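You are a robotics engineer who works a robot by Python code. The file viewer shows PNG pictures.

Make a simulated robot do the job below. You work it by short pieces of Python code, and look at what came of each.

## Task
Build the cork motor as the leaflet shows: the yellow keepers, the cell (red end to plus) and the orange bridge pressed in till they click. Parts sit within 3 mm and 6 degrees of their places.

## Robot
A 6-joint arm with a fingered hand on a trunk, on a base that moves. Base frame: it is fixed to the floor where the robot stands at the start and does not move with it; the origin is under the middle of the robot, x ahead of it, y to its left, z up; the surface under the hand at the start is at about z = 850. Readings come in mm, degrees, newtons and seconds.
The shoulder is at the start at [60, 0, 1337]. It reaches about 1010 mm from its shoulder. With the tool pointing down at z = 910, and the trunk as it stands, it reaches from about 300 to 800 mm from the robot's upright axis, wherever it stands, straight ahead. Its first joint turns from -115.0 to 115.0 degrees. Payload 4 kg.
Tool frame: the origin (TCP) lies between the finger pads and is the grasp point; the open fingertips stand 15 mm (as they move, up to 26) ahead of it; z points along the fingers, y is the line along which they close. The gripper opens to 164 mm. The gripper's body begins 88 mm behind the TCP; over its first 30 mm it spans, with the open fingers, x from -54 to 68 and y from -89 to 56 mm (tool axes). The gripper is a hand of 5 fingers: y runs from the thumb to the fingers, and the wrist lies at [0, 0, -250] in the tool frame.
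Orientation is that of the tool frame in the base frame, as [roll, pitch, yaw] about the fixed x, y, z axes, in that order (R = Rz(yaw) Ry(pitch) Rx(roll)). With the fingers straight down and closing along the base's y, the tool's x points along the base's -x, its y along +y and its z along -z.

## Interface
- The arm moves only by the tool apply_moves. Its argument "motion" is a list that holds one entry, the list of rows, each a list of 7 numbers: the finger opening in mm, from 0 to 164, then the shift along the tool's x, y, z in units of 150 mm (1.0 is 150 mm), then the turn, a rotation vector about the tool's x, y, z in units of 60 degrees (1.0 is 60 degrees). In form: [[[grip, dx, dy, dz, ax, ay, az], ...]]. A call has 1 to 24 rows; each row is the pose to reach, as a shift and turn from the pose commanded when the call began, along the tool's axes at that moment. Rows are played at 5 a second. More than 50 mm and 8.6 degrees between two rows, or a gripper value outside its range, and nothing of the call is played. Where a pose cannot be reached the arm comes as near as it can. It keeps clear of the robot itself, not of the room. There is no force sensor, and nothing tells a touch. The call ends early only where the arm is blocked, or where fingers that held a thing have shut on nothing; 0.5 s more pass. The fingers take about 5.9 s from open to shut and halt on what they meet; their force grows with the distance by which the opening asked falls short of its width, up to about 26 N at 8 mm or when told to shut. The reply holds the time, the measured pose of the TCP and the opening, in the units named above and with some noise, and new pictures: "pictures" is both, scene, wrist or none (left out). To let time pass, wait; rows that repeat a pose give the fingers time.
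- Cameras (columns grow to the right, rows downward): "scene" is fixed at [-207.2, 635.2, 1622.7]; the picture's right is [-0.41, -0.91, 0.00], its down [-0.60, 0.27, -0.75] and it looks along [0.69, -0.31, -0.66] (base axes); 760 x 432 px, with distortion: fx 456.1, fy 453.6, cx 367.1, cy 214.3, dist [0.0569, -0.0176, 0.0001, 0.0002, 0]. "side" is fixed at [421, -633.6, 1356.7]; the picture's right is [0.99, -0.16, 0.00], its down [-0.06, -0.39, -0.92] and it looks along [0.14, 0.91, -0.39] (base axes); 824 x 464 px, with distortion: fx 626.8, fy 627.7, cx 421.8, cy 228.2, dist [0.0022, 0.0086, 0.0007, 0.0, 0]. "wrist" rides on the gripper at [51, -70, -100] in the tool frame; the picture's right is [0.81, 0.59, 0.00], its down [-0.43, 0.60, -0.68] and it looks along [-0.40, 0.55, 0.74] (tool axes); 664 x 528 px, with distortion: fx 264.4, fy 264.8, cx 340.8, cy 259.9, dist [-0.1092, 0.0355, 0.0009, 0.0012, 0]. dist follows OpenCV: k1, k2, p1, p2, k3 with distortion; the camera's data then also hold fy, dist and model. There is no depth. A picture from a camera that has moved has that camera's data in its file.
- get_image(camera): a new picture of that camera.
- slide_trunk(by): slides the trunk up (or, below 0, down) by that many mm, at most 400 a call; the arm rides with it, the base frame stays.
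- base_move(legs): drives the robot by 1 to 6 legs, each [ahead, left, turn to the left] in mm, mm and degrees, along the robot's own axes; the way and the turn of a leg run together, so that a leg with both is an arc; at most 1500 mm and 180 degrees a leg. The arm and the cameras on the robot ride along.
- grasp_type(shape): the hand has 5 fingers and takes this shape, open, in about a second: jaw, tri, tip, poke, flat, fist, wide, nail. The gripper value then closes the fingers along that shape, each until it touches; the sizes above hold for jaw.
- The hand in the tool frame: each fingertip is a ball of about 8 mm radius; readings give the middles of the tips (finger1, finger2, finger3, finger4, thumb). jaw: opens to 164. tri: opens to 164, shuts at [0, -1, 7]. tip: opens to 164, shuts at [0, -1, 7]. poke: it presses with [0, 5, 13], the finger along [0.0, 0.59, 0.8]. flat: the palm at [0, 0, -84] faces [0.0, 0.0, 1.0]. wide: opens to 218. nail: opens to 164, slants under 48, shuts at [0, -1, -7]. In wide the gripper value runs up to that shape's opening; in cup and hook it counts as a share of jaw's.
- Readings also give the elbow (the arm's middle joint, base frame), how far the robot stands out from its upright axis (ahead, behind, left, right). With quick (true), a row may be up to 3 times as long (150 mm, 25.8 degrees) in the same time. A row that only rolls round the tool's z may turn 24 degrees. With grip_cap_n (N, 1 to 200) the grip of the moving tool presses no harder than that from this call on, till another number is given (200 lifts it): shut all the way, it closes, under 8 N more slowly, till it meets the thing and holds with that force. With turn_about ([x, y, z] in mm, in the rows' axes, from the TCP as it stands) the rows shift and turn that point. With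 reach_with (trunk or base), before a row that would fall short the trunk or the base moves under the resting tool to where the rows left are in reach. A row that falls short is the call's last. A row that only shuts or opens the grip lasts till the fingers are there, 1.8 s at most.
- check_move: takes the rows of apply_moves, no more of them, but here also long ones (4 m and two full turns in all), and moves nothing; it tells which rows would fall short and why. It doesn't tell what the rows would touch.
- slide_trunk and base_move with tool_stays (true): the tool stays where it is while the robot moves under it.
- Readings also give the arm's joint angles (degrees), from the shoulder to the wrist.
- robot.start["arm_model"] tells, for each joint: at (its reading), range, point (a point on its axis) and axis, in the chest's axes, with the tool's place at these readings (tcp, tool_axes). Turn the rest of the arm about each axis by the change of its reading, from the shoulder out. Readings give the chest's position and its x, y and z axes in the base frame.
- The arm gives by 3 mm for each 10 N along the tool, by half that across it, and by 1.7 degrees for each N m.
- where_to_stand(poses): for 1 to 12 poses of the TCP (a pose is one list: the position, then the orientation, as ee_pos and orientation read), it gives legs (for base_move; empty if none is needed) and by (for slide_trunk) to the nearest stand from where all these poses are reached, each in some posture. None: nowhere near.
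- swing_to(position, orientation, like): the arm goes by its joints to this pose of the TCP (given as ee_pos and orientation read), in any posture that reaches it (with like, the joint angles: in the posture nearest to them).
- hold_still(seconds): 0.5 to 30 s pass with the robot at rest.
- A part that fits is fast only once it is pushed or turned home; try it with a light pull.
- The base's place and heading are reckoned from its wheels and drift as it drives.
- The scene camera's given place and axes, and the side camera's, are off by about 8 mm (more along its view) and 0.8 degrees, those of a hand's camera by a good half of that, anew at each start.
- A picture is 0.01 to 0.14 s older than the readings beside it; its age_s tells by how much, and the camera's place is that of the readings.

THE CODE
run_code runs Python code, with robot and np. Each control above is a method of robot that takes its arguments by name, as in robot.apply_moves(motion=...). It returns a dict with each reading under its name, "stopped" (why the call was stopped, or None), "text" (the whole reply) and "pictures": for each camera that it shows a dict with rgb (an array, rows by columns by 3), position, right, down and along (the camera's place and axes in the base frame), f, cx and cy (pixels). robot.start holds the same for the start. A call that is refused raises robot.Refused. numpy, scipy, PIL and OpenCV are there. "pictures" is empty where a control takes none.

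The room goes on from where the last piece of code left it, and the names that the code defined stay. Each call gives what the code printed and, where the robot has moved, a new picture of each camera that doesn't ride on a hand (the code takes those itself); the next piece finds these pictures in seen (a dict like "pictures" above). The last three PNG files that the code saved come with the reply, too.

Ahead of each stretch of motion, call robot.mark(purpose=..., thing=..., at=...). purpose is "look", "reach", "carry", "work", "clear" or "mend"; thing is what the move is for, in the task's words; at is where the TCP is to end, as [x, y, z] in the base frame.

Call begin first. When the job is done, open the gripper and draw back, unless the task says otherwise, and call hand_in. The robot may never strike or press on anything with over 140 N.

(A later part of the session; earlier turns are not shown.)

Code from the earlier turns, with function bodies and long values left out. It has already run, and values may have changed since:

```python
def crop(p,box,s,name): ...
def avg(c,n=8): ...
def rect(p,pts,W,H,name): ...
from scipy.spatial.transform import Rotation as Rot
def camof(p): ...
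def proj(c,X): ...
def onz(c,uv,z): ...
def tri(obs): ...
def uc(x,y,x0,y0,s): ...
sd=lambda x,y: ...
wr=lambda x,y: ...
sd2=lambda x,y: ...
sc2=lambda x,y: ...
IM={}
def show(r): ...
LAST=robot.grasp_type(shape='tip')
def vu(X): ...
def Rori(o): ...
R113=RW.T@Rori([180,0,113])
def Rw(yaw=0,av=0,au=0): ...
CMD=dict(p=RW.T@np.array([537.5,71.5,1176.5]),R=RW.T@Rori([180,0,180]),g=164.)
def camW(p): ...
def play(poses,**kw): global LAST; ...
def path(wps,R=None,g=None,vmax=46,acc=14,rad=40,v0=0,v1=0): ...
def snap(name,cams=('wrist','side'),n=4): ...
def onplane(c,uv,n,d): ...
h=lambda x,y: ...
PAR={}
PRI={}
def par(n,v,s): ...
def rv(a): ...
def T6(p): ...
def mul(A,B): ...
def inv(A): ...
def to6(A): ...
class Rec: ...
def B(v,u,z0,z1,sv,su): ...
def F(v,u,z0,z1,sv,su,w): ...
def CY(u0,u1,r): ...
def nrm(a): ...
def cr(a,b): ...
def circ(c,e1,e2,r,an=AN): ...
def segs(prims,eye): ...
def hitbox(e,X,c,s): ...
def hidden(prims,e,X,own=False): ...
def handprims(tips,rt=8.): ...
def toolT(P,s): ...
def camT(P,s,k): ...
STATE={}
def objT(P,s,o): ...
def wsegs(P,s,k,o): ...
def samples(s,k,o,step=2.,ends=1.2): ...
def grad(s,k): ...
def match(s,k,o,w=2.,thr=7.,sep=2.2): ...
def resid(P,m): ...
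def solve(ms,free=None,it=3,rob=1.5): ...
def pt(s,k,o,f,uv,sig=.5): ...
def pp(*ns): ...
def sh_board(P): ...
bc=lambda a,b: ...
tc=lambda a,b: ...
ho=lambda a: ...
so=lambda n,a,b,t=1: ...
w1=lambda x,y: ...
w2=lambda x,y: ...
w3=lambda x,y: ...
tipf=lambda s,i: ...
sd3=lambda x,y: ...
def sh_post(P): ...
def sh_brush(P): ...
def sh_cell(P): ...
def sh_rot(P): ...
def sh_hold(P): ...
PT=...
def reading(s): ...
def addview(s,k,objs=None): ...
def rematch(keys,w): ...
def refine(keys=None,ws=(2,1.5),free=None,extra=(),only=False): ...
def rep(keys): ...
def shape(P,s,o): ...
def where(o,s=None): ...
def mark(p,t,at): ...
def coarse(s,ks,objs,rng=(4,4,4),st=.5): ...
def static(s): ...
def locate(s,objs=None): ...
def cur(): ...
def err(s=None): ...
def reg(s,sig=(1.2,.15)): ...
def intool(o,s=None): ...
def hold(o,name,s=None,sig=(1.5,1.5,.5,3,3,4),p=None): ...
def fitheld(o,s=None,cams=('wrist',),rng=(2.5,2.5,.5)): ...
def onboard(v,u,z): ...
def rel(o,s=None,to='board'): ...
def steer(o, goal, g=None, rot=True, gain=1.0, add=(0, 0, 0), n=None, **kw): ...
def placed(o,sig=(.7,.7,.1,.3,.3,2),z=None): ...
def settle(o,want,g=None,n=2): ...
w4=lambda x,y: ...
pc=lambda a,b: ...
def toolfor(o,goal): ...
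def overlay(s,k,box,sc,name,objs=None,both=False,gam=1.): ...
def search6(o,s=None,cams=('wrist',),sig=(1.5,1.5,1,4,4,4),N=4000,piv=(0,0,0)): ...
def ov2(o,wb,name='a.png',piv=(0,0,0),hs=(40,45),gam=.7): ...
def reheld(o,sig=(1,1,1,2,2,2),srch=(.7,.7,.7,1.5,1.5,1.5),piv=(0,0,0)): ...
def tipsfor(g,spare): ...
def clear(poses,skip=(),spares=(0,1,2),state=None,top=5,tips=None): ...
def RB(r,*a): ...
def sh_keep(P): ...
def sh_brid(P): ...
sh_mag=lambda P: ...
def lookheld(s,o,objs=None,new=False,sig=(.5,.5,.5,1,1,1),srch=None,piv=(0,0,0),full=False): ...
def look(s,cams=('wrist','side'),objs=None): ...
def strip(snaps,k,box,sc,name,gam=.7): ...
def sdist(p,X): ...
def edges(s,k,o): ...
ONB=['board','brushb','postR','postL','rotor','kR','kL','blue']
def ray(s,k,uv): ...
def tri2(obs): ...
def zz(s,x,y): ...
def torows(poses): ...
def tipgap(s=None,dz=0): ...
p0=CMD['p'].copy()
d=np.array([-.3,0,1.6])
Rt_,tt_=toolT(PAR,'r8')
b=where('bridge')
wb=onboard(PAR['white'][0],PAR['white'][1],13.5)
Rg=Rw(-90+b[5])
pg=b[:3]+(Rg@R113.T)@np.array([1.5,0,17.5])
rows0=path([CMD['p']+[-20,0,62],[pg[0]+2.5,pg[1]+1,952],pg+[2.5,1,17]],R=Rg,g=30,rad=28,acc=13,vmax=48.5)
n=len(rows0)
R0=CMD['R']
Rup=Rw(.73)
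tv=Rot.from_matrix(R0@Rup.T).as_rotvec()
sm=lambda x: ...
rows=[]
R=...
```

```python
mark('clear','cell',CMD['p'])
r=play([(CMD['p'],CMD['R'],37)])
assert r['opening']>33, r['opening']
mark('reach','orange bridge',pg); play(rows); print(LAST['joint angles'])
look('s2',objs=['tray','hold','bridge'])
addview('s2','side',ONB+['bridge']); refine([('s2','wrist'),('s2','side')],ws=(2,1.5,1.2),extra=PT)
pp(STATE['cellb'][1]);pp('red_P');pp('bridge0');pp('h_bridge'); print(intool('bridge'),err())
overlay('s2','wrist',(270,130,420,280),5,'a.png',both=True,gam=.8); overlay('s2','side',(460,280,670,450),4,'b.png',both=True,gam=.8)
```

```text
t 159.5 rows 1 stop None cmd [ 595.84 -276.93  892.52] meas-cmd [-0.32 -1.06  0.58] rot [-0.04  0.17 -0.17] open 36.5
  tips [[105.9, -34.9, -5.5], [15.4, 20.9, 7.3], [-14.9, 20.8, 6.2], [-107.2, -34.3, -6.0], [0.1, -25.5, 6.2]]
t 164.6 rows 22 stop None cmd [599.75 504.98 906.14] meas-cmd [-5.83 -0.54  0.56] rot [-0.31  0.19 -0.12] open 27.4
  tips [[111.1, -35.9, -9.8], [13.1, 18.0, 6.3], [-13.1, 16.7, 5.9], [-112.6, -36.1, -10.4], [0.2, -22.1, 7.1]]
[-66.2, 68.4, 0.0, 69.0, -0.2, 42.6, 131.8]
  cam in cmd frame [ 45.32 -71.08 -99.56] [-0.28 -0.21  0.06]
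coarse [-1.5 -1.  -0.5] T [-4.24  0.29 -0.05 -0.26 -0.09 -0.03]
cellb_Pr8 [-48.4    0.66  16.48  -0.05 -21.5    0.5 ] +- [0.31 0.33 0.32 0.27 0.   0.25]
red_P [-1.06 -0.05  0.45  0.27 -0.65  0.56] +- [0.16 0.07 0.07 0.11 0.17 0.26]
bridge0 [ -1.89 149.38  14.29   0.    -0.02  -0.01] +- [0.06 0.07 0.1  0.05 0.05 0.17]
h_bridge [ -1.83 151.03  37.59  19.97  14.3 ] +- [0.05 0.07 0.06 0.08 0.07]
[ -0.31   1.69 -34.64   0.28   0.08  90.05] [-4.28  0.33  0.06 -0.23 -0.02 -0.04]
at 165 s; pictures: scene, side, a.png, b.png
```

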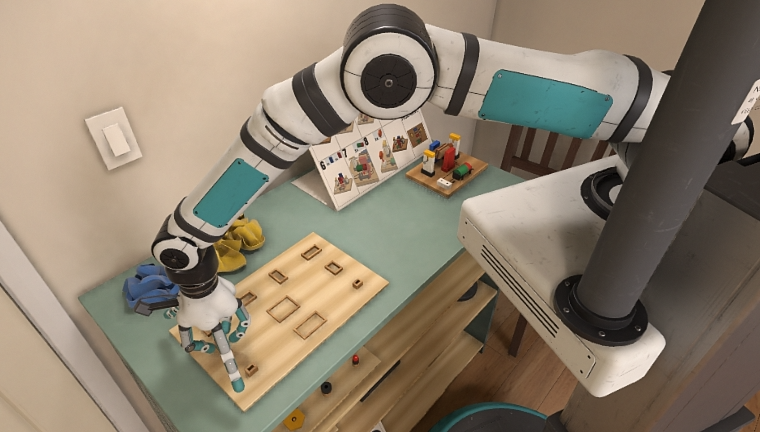

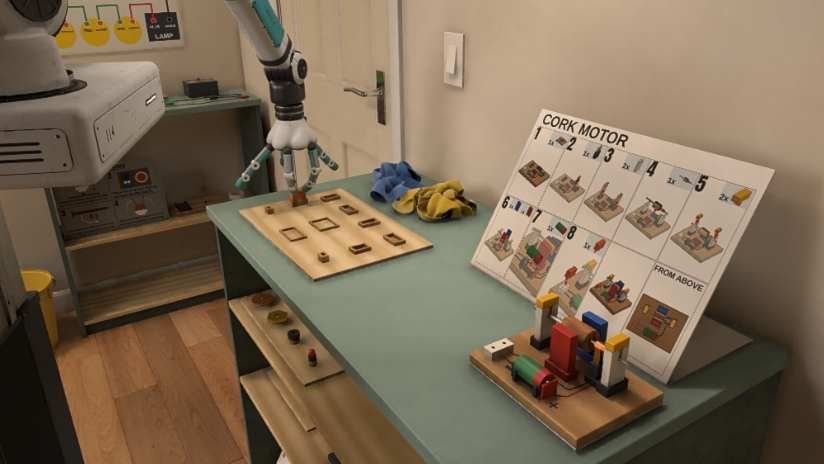

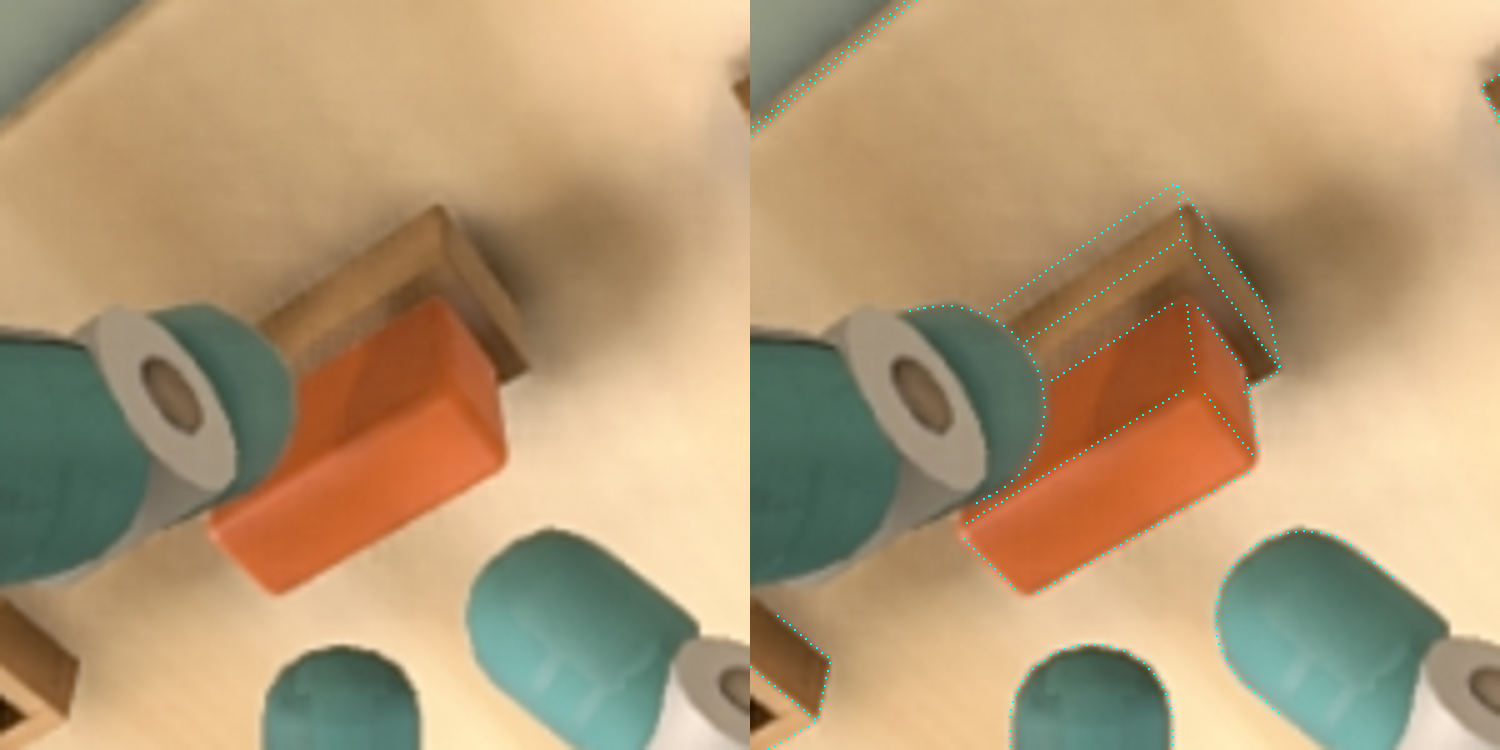

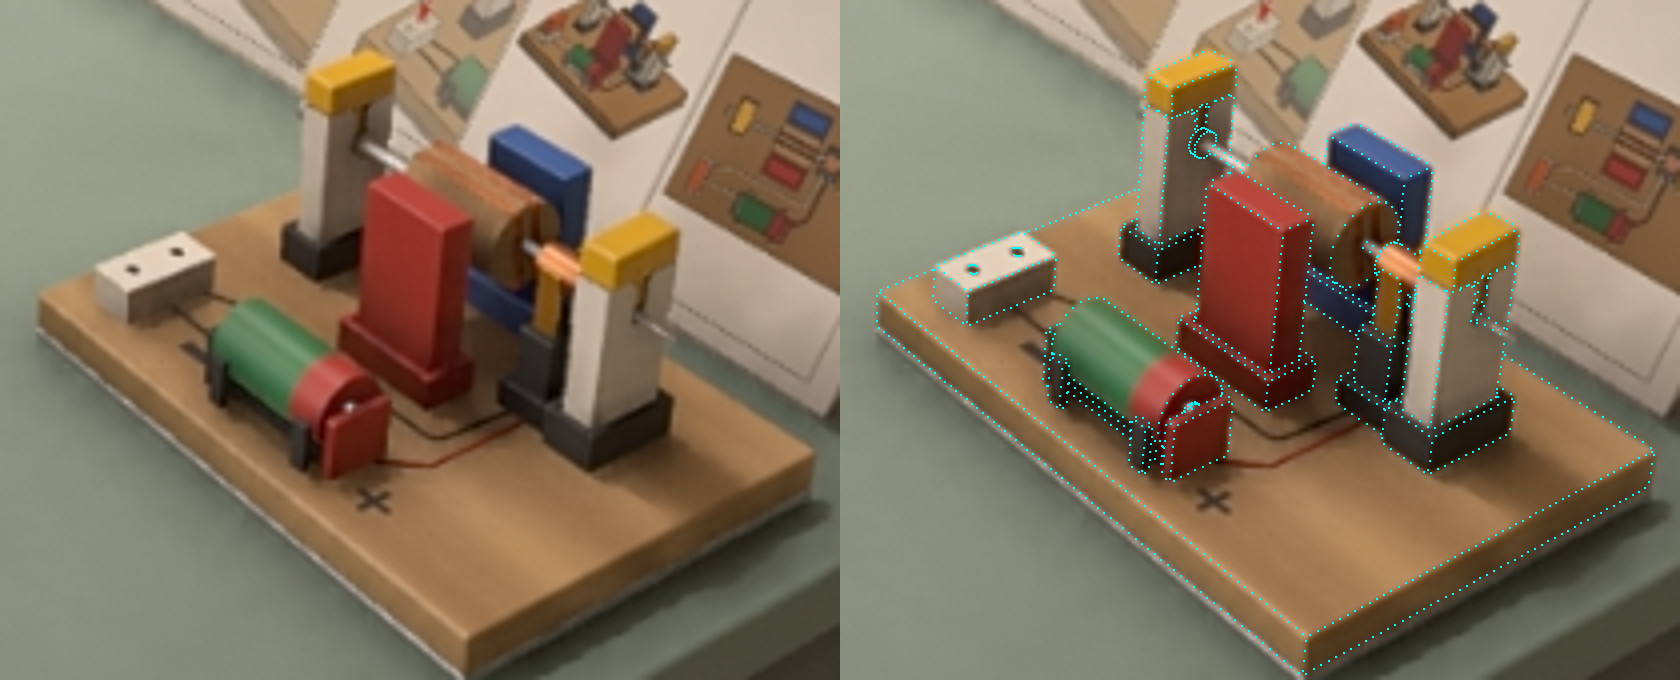

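```python
PAR['h_bridge'][:]=[-1.9,149.4,37.6,17.9,13.6]; PRI['h_bridge'][0][:]=PAR['h_bridge']
refine([('s2','wrist'),('s2','side')],ws=(1.5,1.2),extra=PT); pp('h_bridge'); pp('bridge0'); print(intool('bridge'))
p=settle('bridge',(-1.4,0,-19.2),n=1)[-1][0]
p0=CMD['p'].copy(); rows=[(p0+(p-p0)*np.array([min(1,f*1.5)]*2+[f]),CMD['R'],28) for f in (.4,.85,1)]
mark('reach','orange bridge',p); play(rows+[(p,CMD['R'],0)],grip_cap_n=12)
look('s3',objs=['tray','hold'])
hold('bridge','bridge_s3',sig=(1.5,1.5,1,3,3,3)); search6('bridge',sig=(1,1,1,3,3,3),piv=(0,0,10)); fitheld('bridge',rng=None); print(err(),rel('bridge',to='tray'))
overlay('s3','wrist',(270,150,420,300),5,'a.png',both=True,gam=.8)
```

```text
h_bridge [ -1.86 149.89  37.6   17.68  14.33] +- [0.05 0.08 0.06 0.11 0.07]
bridge0 [ -1.9  149.36  14.3    0.01  -0.02  -0.01] +- [0.06 0.07 0.1  0.05 0.05 0.17]
[ -0.25   1.68 -34.61   0.27   0.1   90.05]
t 167.7 rows 4 stop None cmd [601.47 503.82 890.73] meas-cmd [-3.65  0.59  0.27] rot [-0.3   0.09 -0.12] open 11.2
  tips [[93.8, -31.3, 3.1], [7.6, 11.2, 5.7], [-7.2, 10.5, 5.8], [-90.1, -28.6, 4.9], [-0.7, -12.8, 7.2]]
  cam in cmd frame [ 47.79 -71.04 -99.27] [-0.18 -0.13 -0.05]
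coarse [-1.5  0.  -0.5] T [-2.11  0.51 -0.16 -0.15 -0.02 -0.05]
search [ -0.23  -2.37 -18.9    3.25  -0.81  91.71]
bridge_s3 [ -1.54  -1.51 -17.51   4.81  -1.04  92.54] +- [0.26 0.18 0.32 0.44 0.46 0.42]
[-2.1   0.51 -0.15 -0.14 -0.01 -0.05] [ -1.23 149.61  15.79   2.25  -3.59   2.53]
at 168 s; pictures: scene, side, a.png
```

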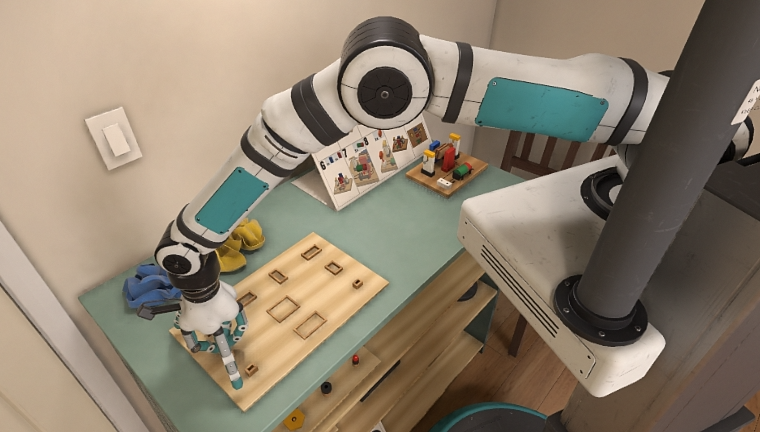

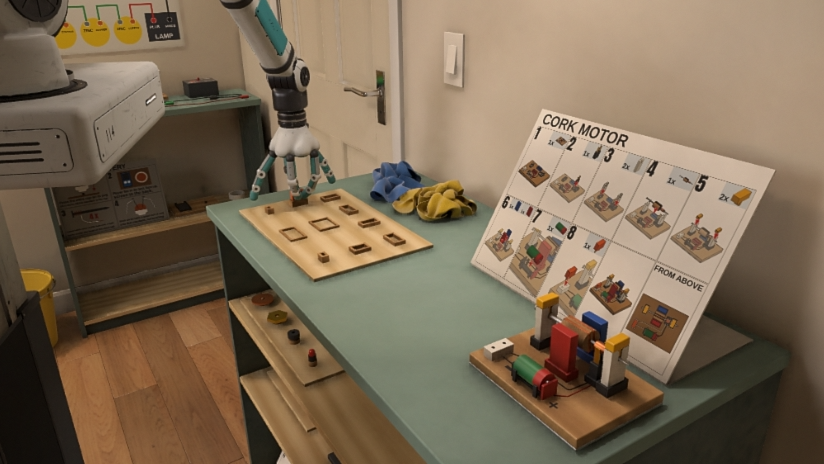

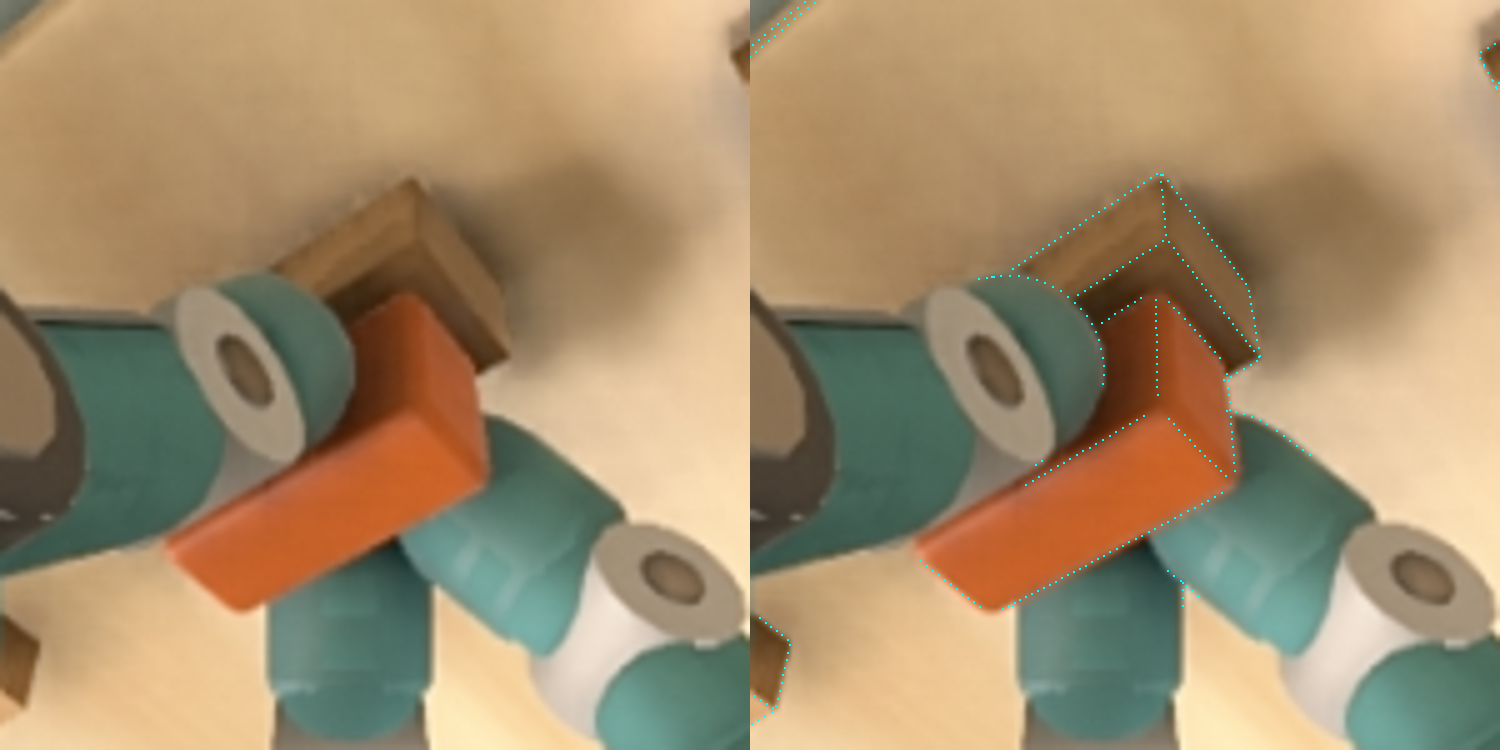

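```python
WV,WU=PAR['white'][:2]
t,R=toolfor('bridge',[WV,WU,33,0,0,0]); t=t+[1.5,1,0]
rows=path([CMD['p']+[0,0,55],t+[0,3,38],t],R=R,rad=18,acc=10,vmax=48.5)
rows[0]=(rows[0][0],CMD['R'],0)
print(len(rows),[np.round(r[0]) for r in rows[:4]+rows[-4:]]); c_=clear(rows[2:],tips=[tuple(x) for x in LAST['fingertips']],spares=(0,)); print(c_)
tx=robot.check_move(motion=torows(rows))['text']; print(tx[:100])
assert tx.startswith('every row') and c_[0][1][0]>4
mark('carry','orange bridge',toolfor('bridge',[WV,WU,13.5,0,0,0])[0]); play(rows)
lookheld('t1','bridge',new=True,sig=(1.5,1.5,1.5,3,3,3),srch=(1,1,1,2,2,2),piv=(0,0,10))
pp('white')
ov2('bridge',(290,130,410,280),hs=(40,40))
```

```text
21 [array([601., 504., 898.]), array([601., 504., 914.]), array([602., 499., 939.]), array([602., 464., 946.]), array([ 606., -181.,  953.]), array([ 606., -197.,  937.]), array([ 606., -198.,  923.]), array([ 606., -199.,  918.])]
[('kL', (17.0, 'f2', 1)), ('red', (18.6, 'f2', 1)), ('postL', (20.0, 'f2', 1)), ('board', (21.0, 'th', 2)), ('rotor', (25.1, 'f1', 1))]
every row is in reach
fingertips at the last pose, as now bent (base frame): [[711.0, 115.0, 908.0],
t 172.8 rows 21 stop None cmd [ 606.02 -198.85  917.85] meas-cmd [-2.2  -0.97 -0.75] rot [-0.05  0.25  0.34] open 11.1
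  tips [[88.9, -29.2, 4.6], [7.6, 11.2, 5.7], [-7.8, 11.2, 6.2], [-90.1, -28.6, 4.9], [-0.7, -12.8, 7.2]]
  cam in cmd frame [ 48.34 -70.32 -99.21] [-0.  -0.3 -0.4]
coarse [-1.5 -2.  -1.5] T [-1.    0.51  0.01 -0.02  0.44  0.24]
search [ -1.    -1.82 -17.75   2.37  -2.07  91.51]
bridge_t1 [ -1.31  -1.85 -17.89   2.91  -0.03  91.25] +- [0.11 0.07 0.15 0.33 0.29 0.38]
ON BOARD [-42.76  76.98  32.28  -0.59   2.14  -1.04] err [-1.24  0.28 -0.39 -0.02  0.32  0.3 ]
('t1', 'wrist', 'rotor') 3 0.77; ('t1', 'wrist', 'board') 329 0.15; ('t1', 'wrist', 'hand') 42 0.33; ('t1', 'wrist', 'postL') 18 0.53; ('t1', 'wrist', 'bridge') 73 0.16; ('t1', 'wrist', 'red') 31 0.24; ('t1', 'wrist', 'cellb') 11 0.66; ('t1', 'side', 'bridge') 13 0.16; 
white [-42.56  75.95  37.83  17.85  13.5 ] +- [0.03 0.03 0.02 0.02 0.02]
at 173 s; pictures: scene, side, a.png
```

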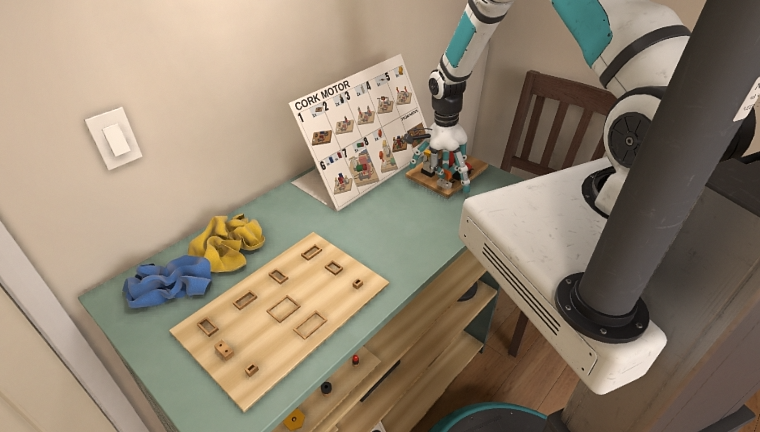

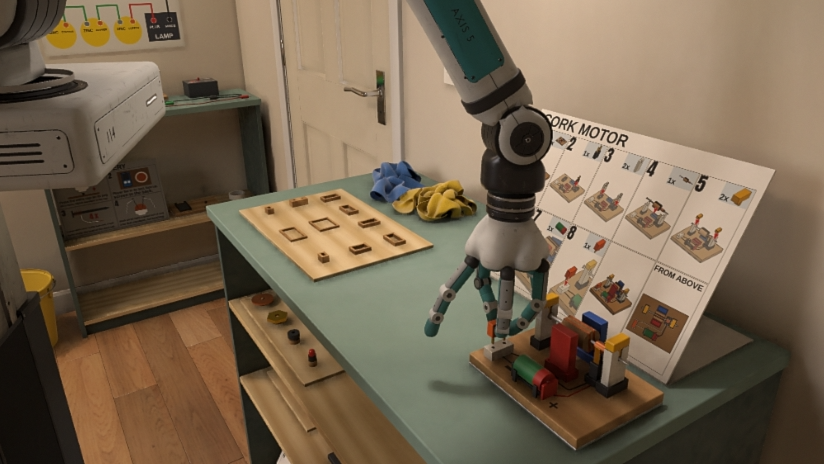

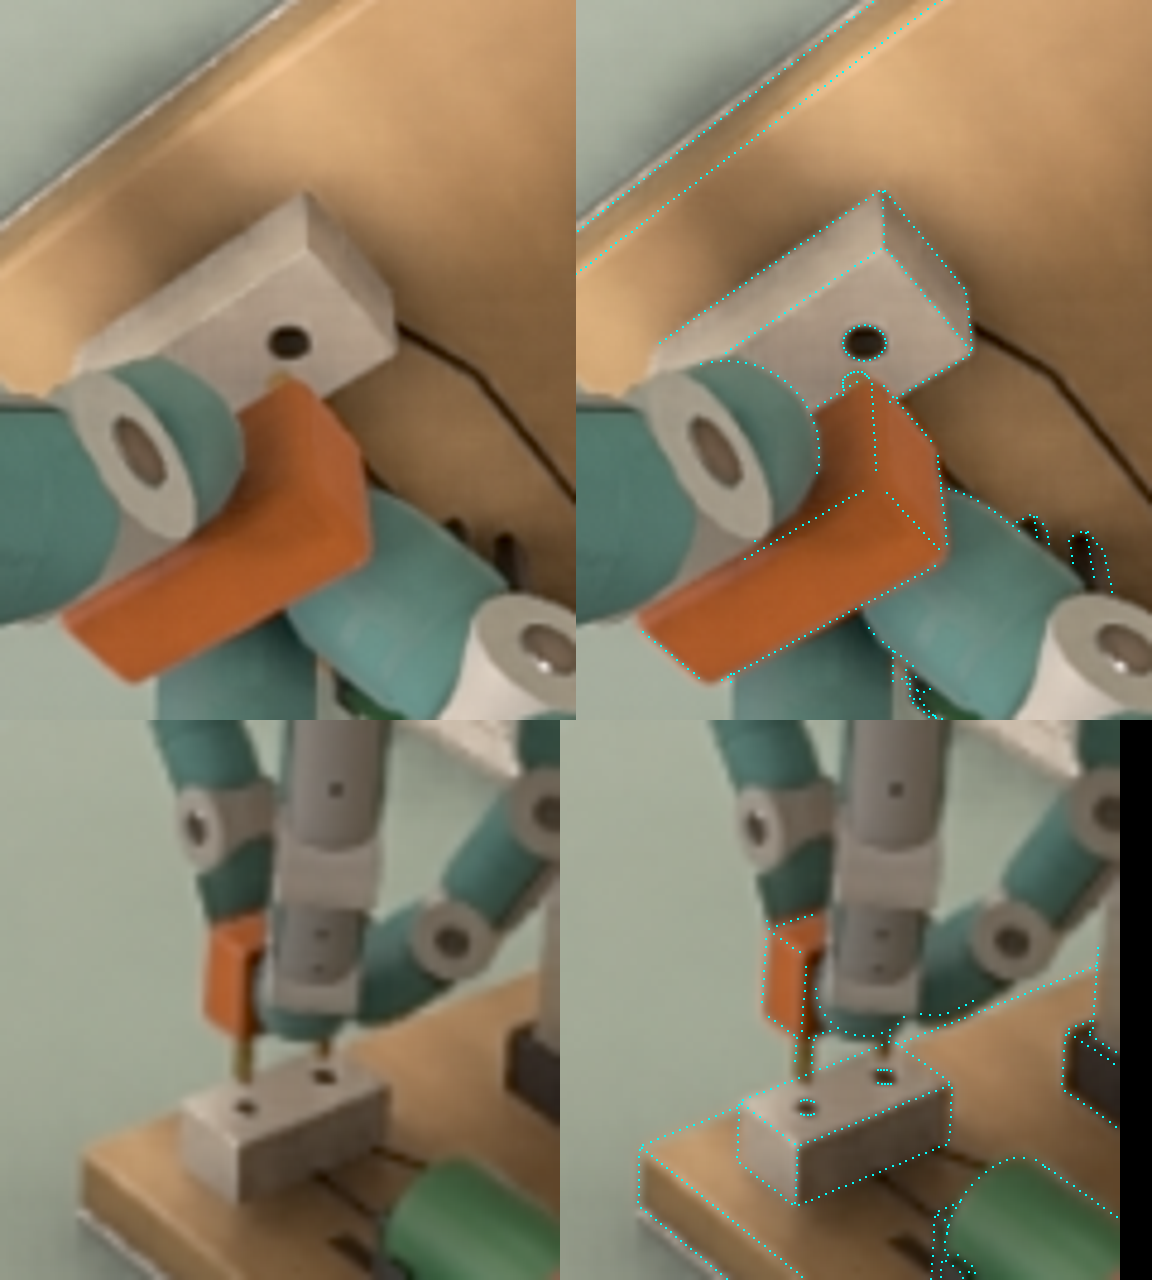

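```python
print([(k,PAR[k],PRI[k][1]) for k in PAR if k.startswith('br') and not k.startswith('brush') or 'pin' in k or 'hole' in k])
overlay('t1','side',(480,315,520,360),18,'a.png',both=True,gam=.7)
overlay('t1','wrist',(318,165,362,215),17,'b.png',both=True,gam=.7)
sc=avg('scene',6); crop(sc,(425,160,465,195),20,'c.png')
```

```text
[('holes', array([9.47, 2.51]), array([1., 1.])), ('brid', array([31.85, 13.14, 18.78,  1.6 , 10.  ]), array([2., 2., 2., 1., 3.])), ('bridge0', array([ -1.9 , 149.36,  14.3 ,   0.01,  -0.02,  -0.01]), array([5.  , 5.  , 2.  , 0.05, 0.05, 2.  ])), ('bridge_s3', array([ -1.54,  -1.51, -17.51,   4.81,  -1.04,  92.54]), array([1.5, 1.5, 1. , 3. , 3. , 3. ])), ('bridge_t1', array([ -1.31,  -1.85, -17.89,   2.91,  -0.03,  91.25]), array([1.5, 1.5, 1.5, 3. , 3. , 3. ]))]
at 173 s; pictures: a.png, b.png, c.png
```

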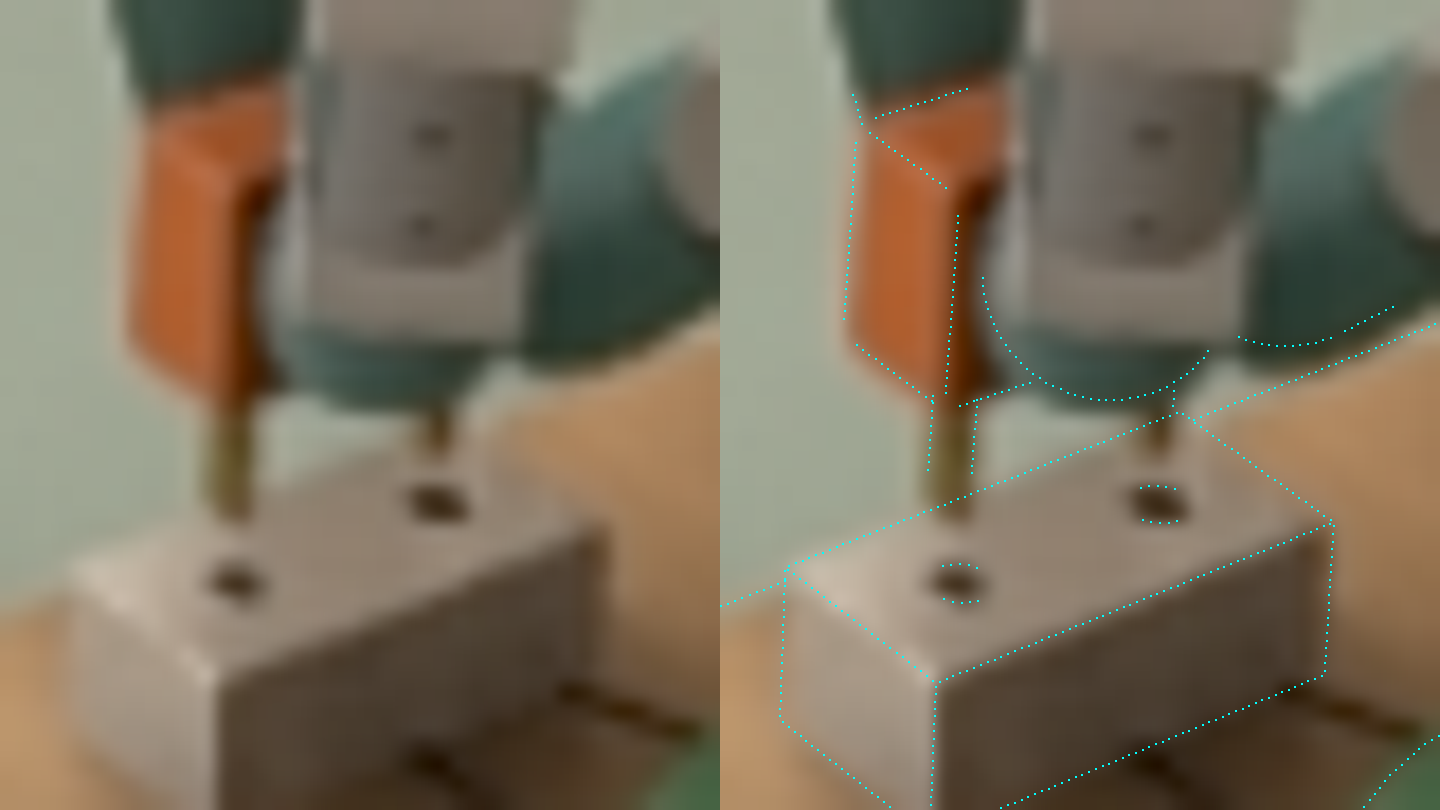

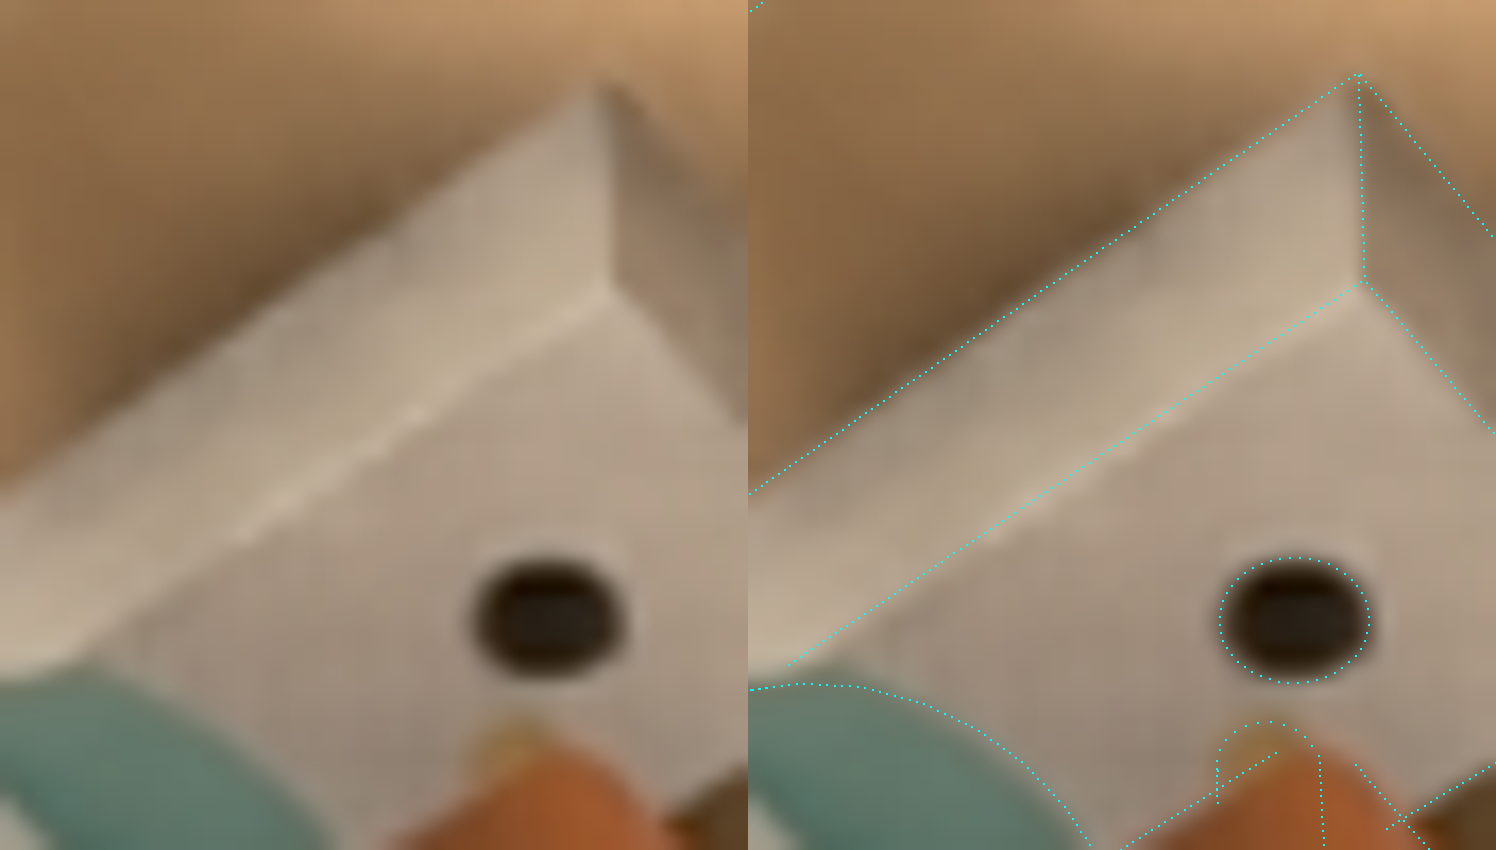

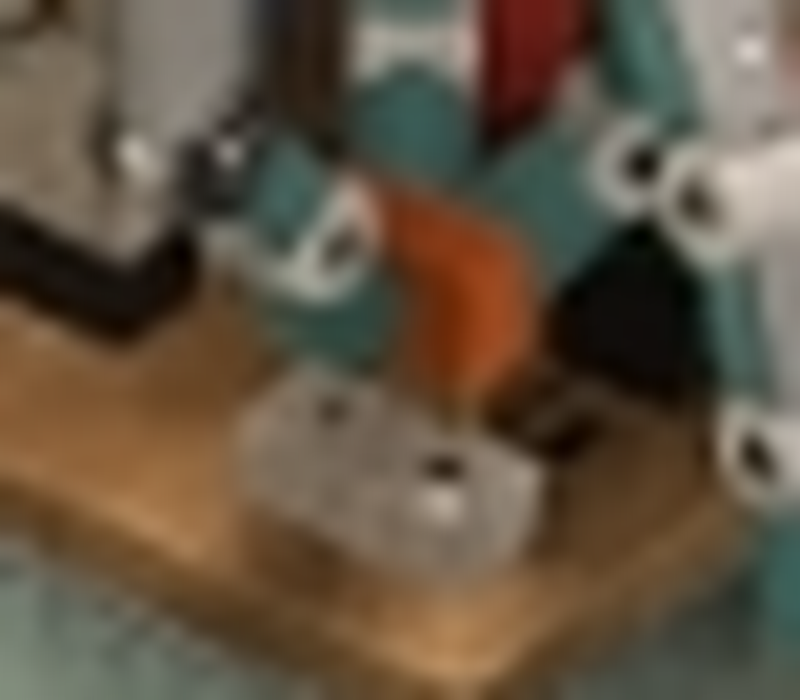

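```python
PAR['brid'][4]=11
refine([('t1','wrist'),('t1','side')],ws=(1.5,1.2),extra=PT); pp('brid'); pp('bridge_t1'); pp('white'); print(rel('bridge'))
def pins(s=None):
    R,t=T6(rel('bridge',s)); return np.round([R@np.array([sg*PAR['holes'][0],0,-PAR['brid'][4]])+t-np.array([PAR['white'][0]+sg*PAR['holes'][0],PAR['white'][1],13.5]) for sg in(-1,1)],2)
print(pins())
WV,WU=PAR['white'][:2]
steer('bridge',[WV,WU,26.8,0,0,0],n=2)
lookheld('t2','bridge',new=True,sig=(.2,.2,.2,.5,.5,.5)); print(pins())
overlay('t2','side',(480,315,520,360),18,'a.png',both=True,gam=.7)
overlay('t2','wrist',(300,160,380,250),9,'b.png',both=True,gam=.7)
```

```text
brid [31.84 13.13 18.91  1.83 10.61] +- [0.08 0.09 0.13 0.07 0.38]
bridge_t1 [ -0.9   -2.08 -18.09   0.86  -0.26  90.45] +- [0.17 0.11 0.19 0.69 0.26 0.43]
white [-42.56  75.95  37.83  17.85  13.5 ] +- [0.03 0.03 0.02 0.02 0.02]
[-43.11  76.49  32.    -2.02   3.23  -1.79]
[[-1.13  0.48  8.44]
 [-1.17 -0.13  7.38]]
step [-0.44 -1.09 -5.06]
t 173.5 rows 2 stop None cmd [ 605.59 -199.94  912.79] meas-cmd [-1.19 -2.62  1.41] rot [-0.37  0.22 -0.23] open 11.1
  tips [[88.9, -29.2, 4.6], [7.6, 11.2, 5.7], [-7.8, 11.2, 6.2], [-90.1, -28.6, 4.9], [-0.7, -12.8, 7.2]]
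  cam in cmd frame [  50.6   -67.81 -101.43] [-0.39 -0.27  0.  ]
coarse [-1.  -0.5 -0.5] T [-0.09 -2.02  1.31 -0.35  0.66 -0.17]
bridge_t2 [ -0.96  -2.07 -18.11   1.02  -0.18  90.27] +- [0.09 0.06 0.11 0.28 0.27 0.33]
ON BOARD [-41.52  73.65  28.48  -0.17   0.27  -0.68] err [-0.2  -2.06  1.19 -0.35  0.56 -0.16]
('t2', 'wrist', 'rotor') 2 0.97; ('t2', 'wrist', 'board') 372 0.19; ('t2', 'wrist', 'hand') 40 0.25; ('t2', 'wrist', 'postL') 39 0.80; ('t2', 'wrist', 'bridge') 76 0.19; ('t2', 'wrist', 'red') 39 0.32; ('t2', 'wrist', 'cellb') 26 0.65; ('t2', 'side', 'bridge') 15 0.32; 
[[ 0.99 -2.21  4.41]
 [ 0.99 -2.44  4.32]]
at 174 s; pictures: scene, side, a.png, b.png
```

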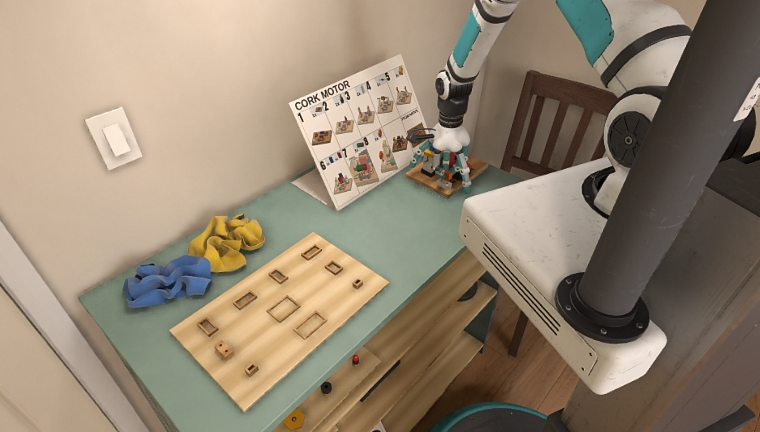

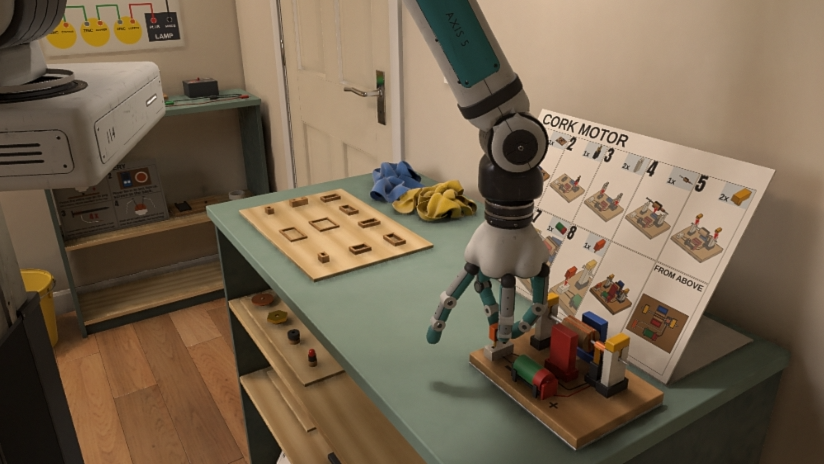

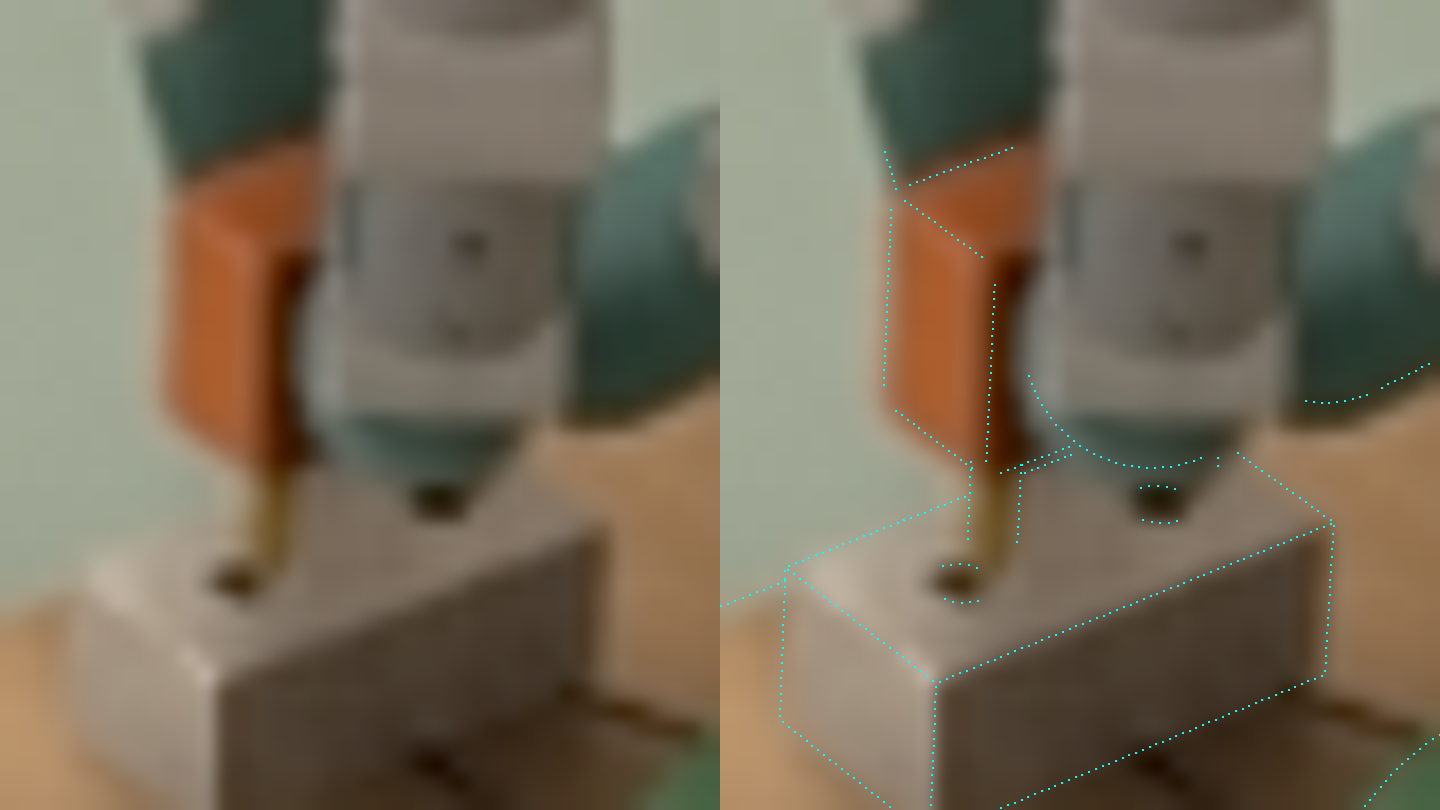

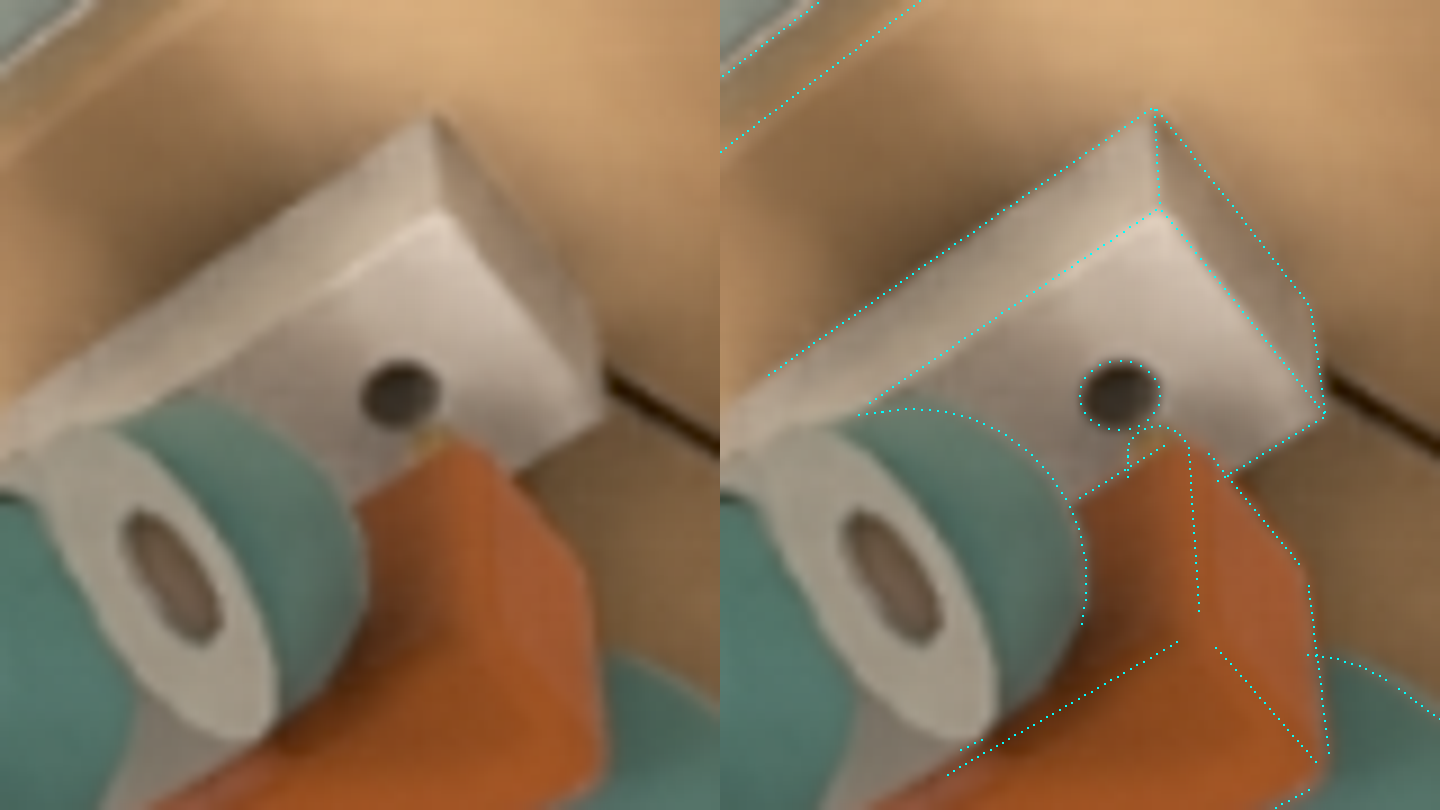

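```python
steer('bridge',[WV,WU,25.5,0,0,0],rot=False,n=1,add=(0,.1,0))
lookheld('t3','bridge',new=True,sig=(.15,.15,.15,.4,.4,.4)); print(pins())
overlay('t3','side',(480,315,520,360),18,'a.png',both=True,gam=.7)
overlay('t3','wrist',(300,160,380,250),9,'b.png',both=True,gam=.7)
```

```text
step [-1.07  2.28 -2.97]
t 174.2 rows 1 stop None cmd [ 604.52 -197.56  909.81] meas-cmd [-1.46 -2.04  0.29] rot [-0.37  0.22 -0.13] open 11.1
  tips [[88.9, -29.2, 4.6], [7.6, 11.2, 5.7], [-7.8, 11.2, 6.2], [-90.1, -28.6, 4.9], [-0.7, -12.8, 7.2]]
  cam in cmd frame [ 51.53 -68.65 -99.82] [-0.42 -0.3  -0.01]
coarse [-1.5 -1.  -0.5] T [ 0.05 -1.    0.2  -0.41  0.46 -0.04]
bridge_t3 [ -0.9   -2.   -18.18   1.19  -0.37  90.26] +- [0.07 0.06 0.1  0.25 0.23 0.28]
ON BOARD [-42.26  76.94  24.19  -0.27  -0.2   -0.56] err [-0.06 -1.06 -0.03 -0.45  0.31 -0.03]
('t3', 'wrist', 'board') 351 0.20; ('t3', 'wrist', 'hand') 43 0.28; ('t3', 'wrist', 'postL') 26 0.67; ('t3', 'wrist', 'bridge') 74 0.16; ('t3', 'wrist', 'red') 33 0.27; ('t3', 'wrist', 'cellb') 26 0.64; ('t3', 'side', 'bridge') 15 0.24; 
[[0.34 1.04 0.05]
 [0.34 0.85 0.11]]
at 174 s; pictures: scene, side, a.png, b.png
```

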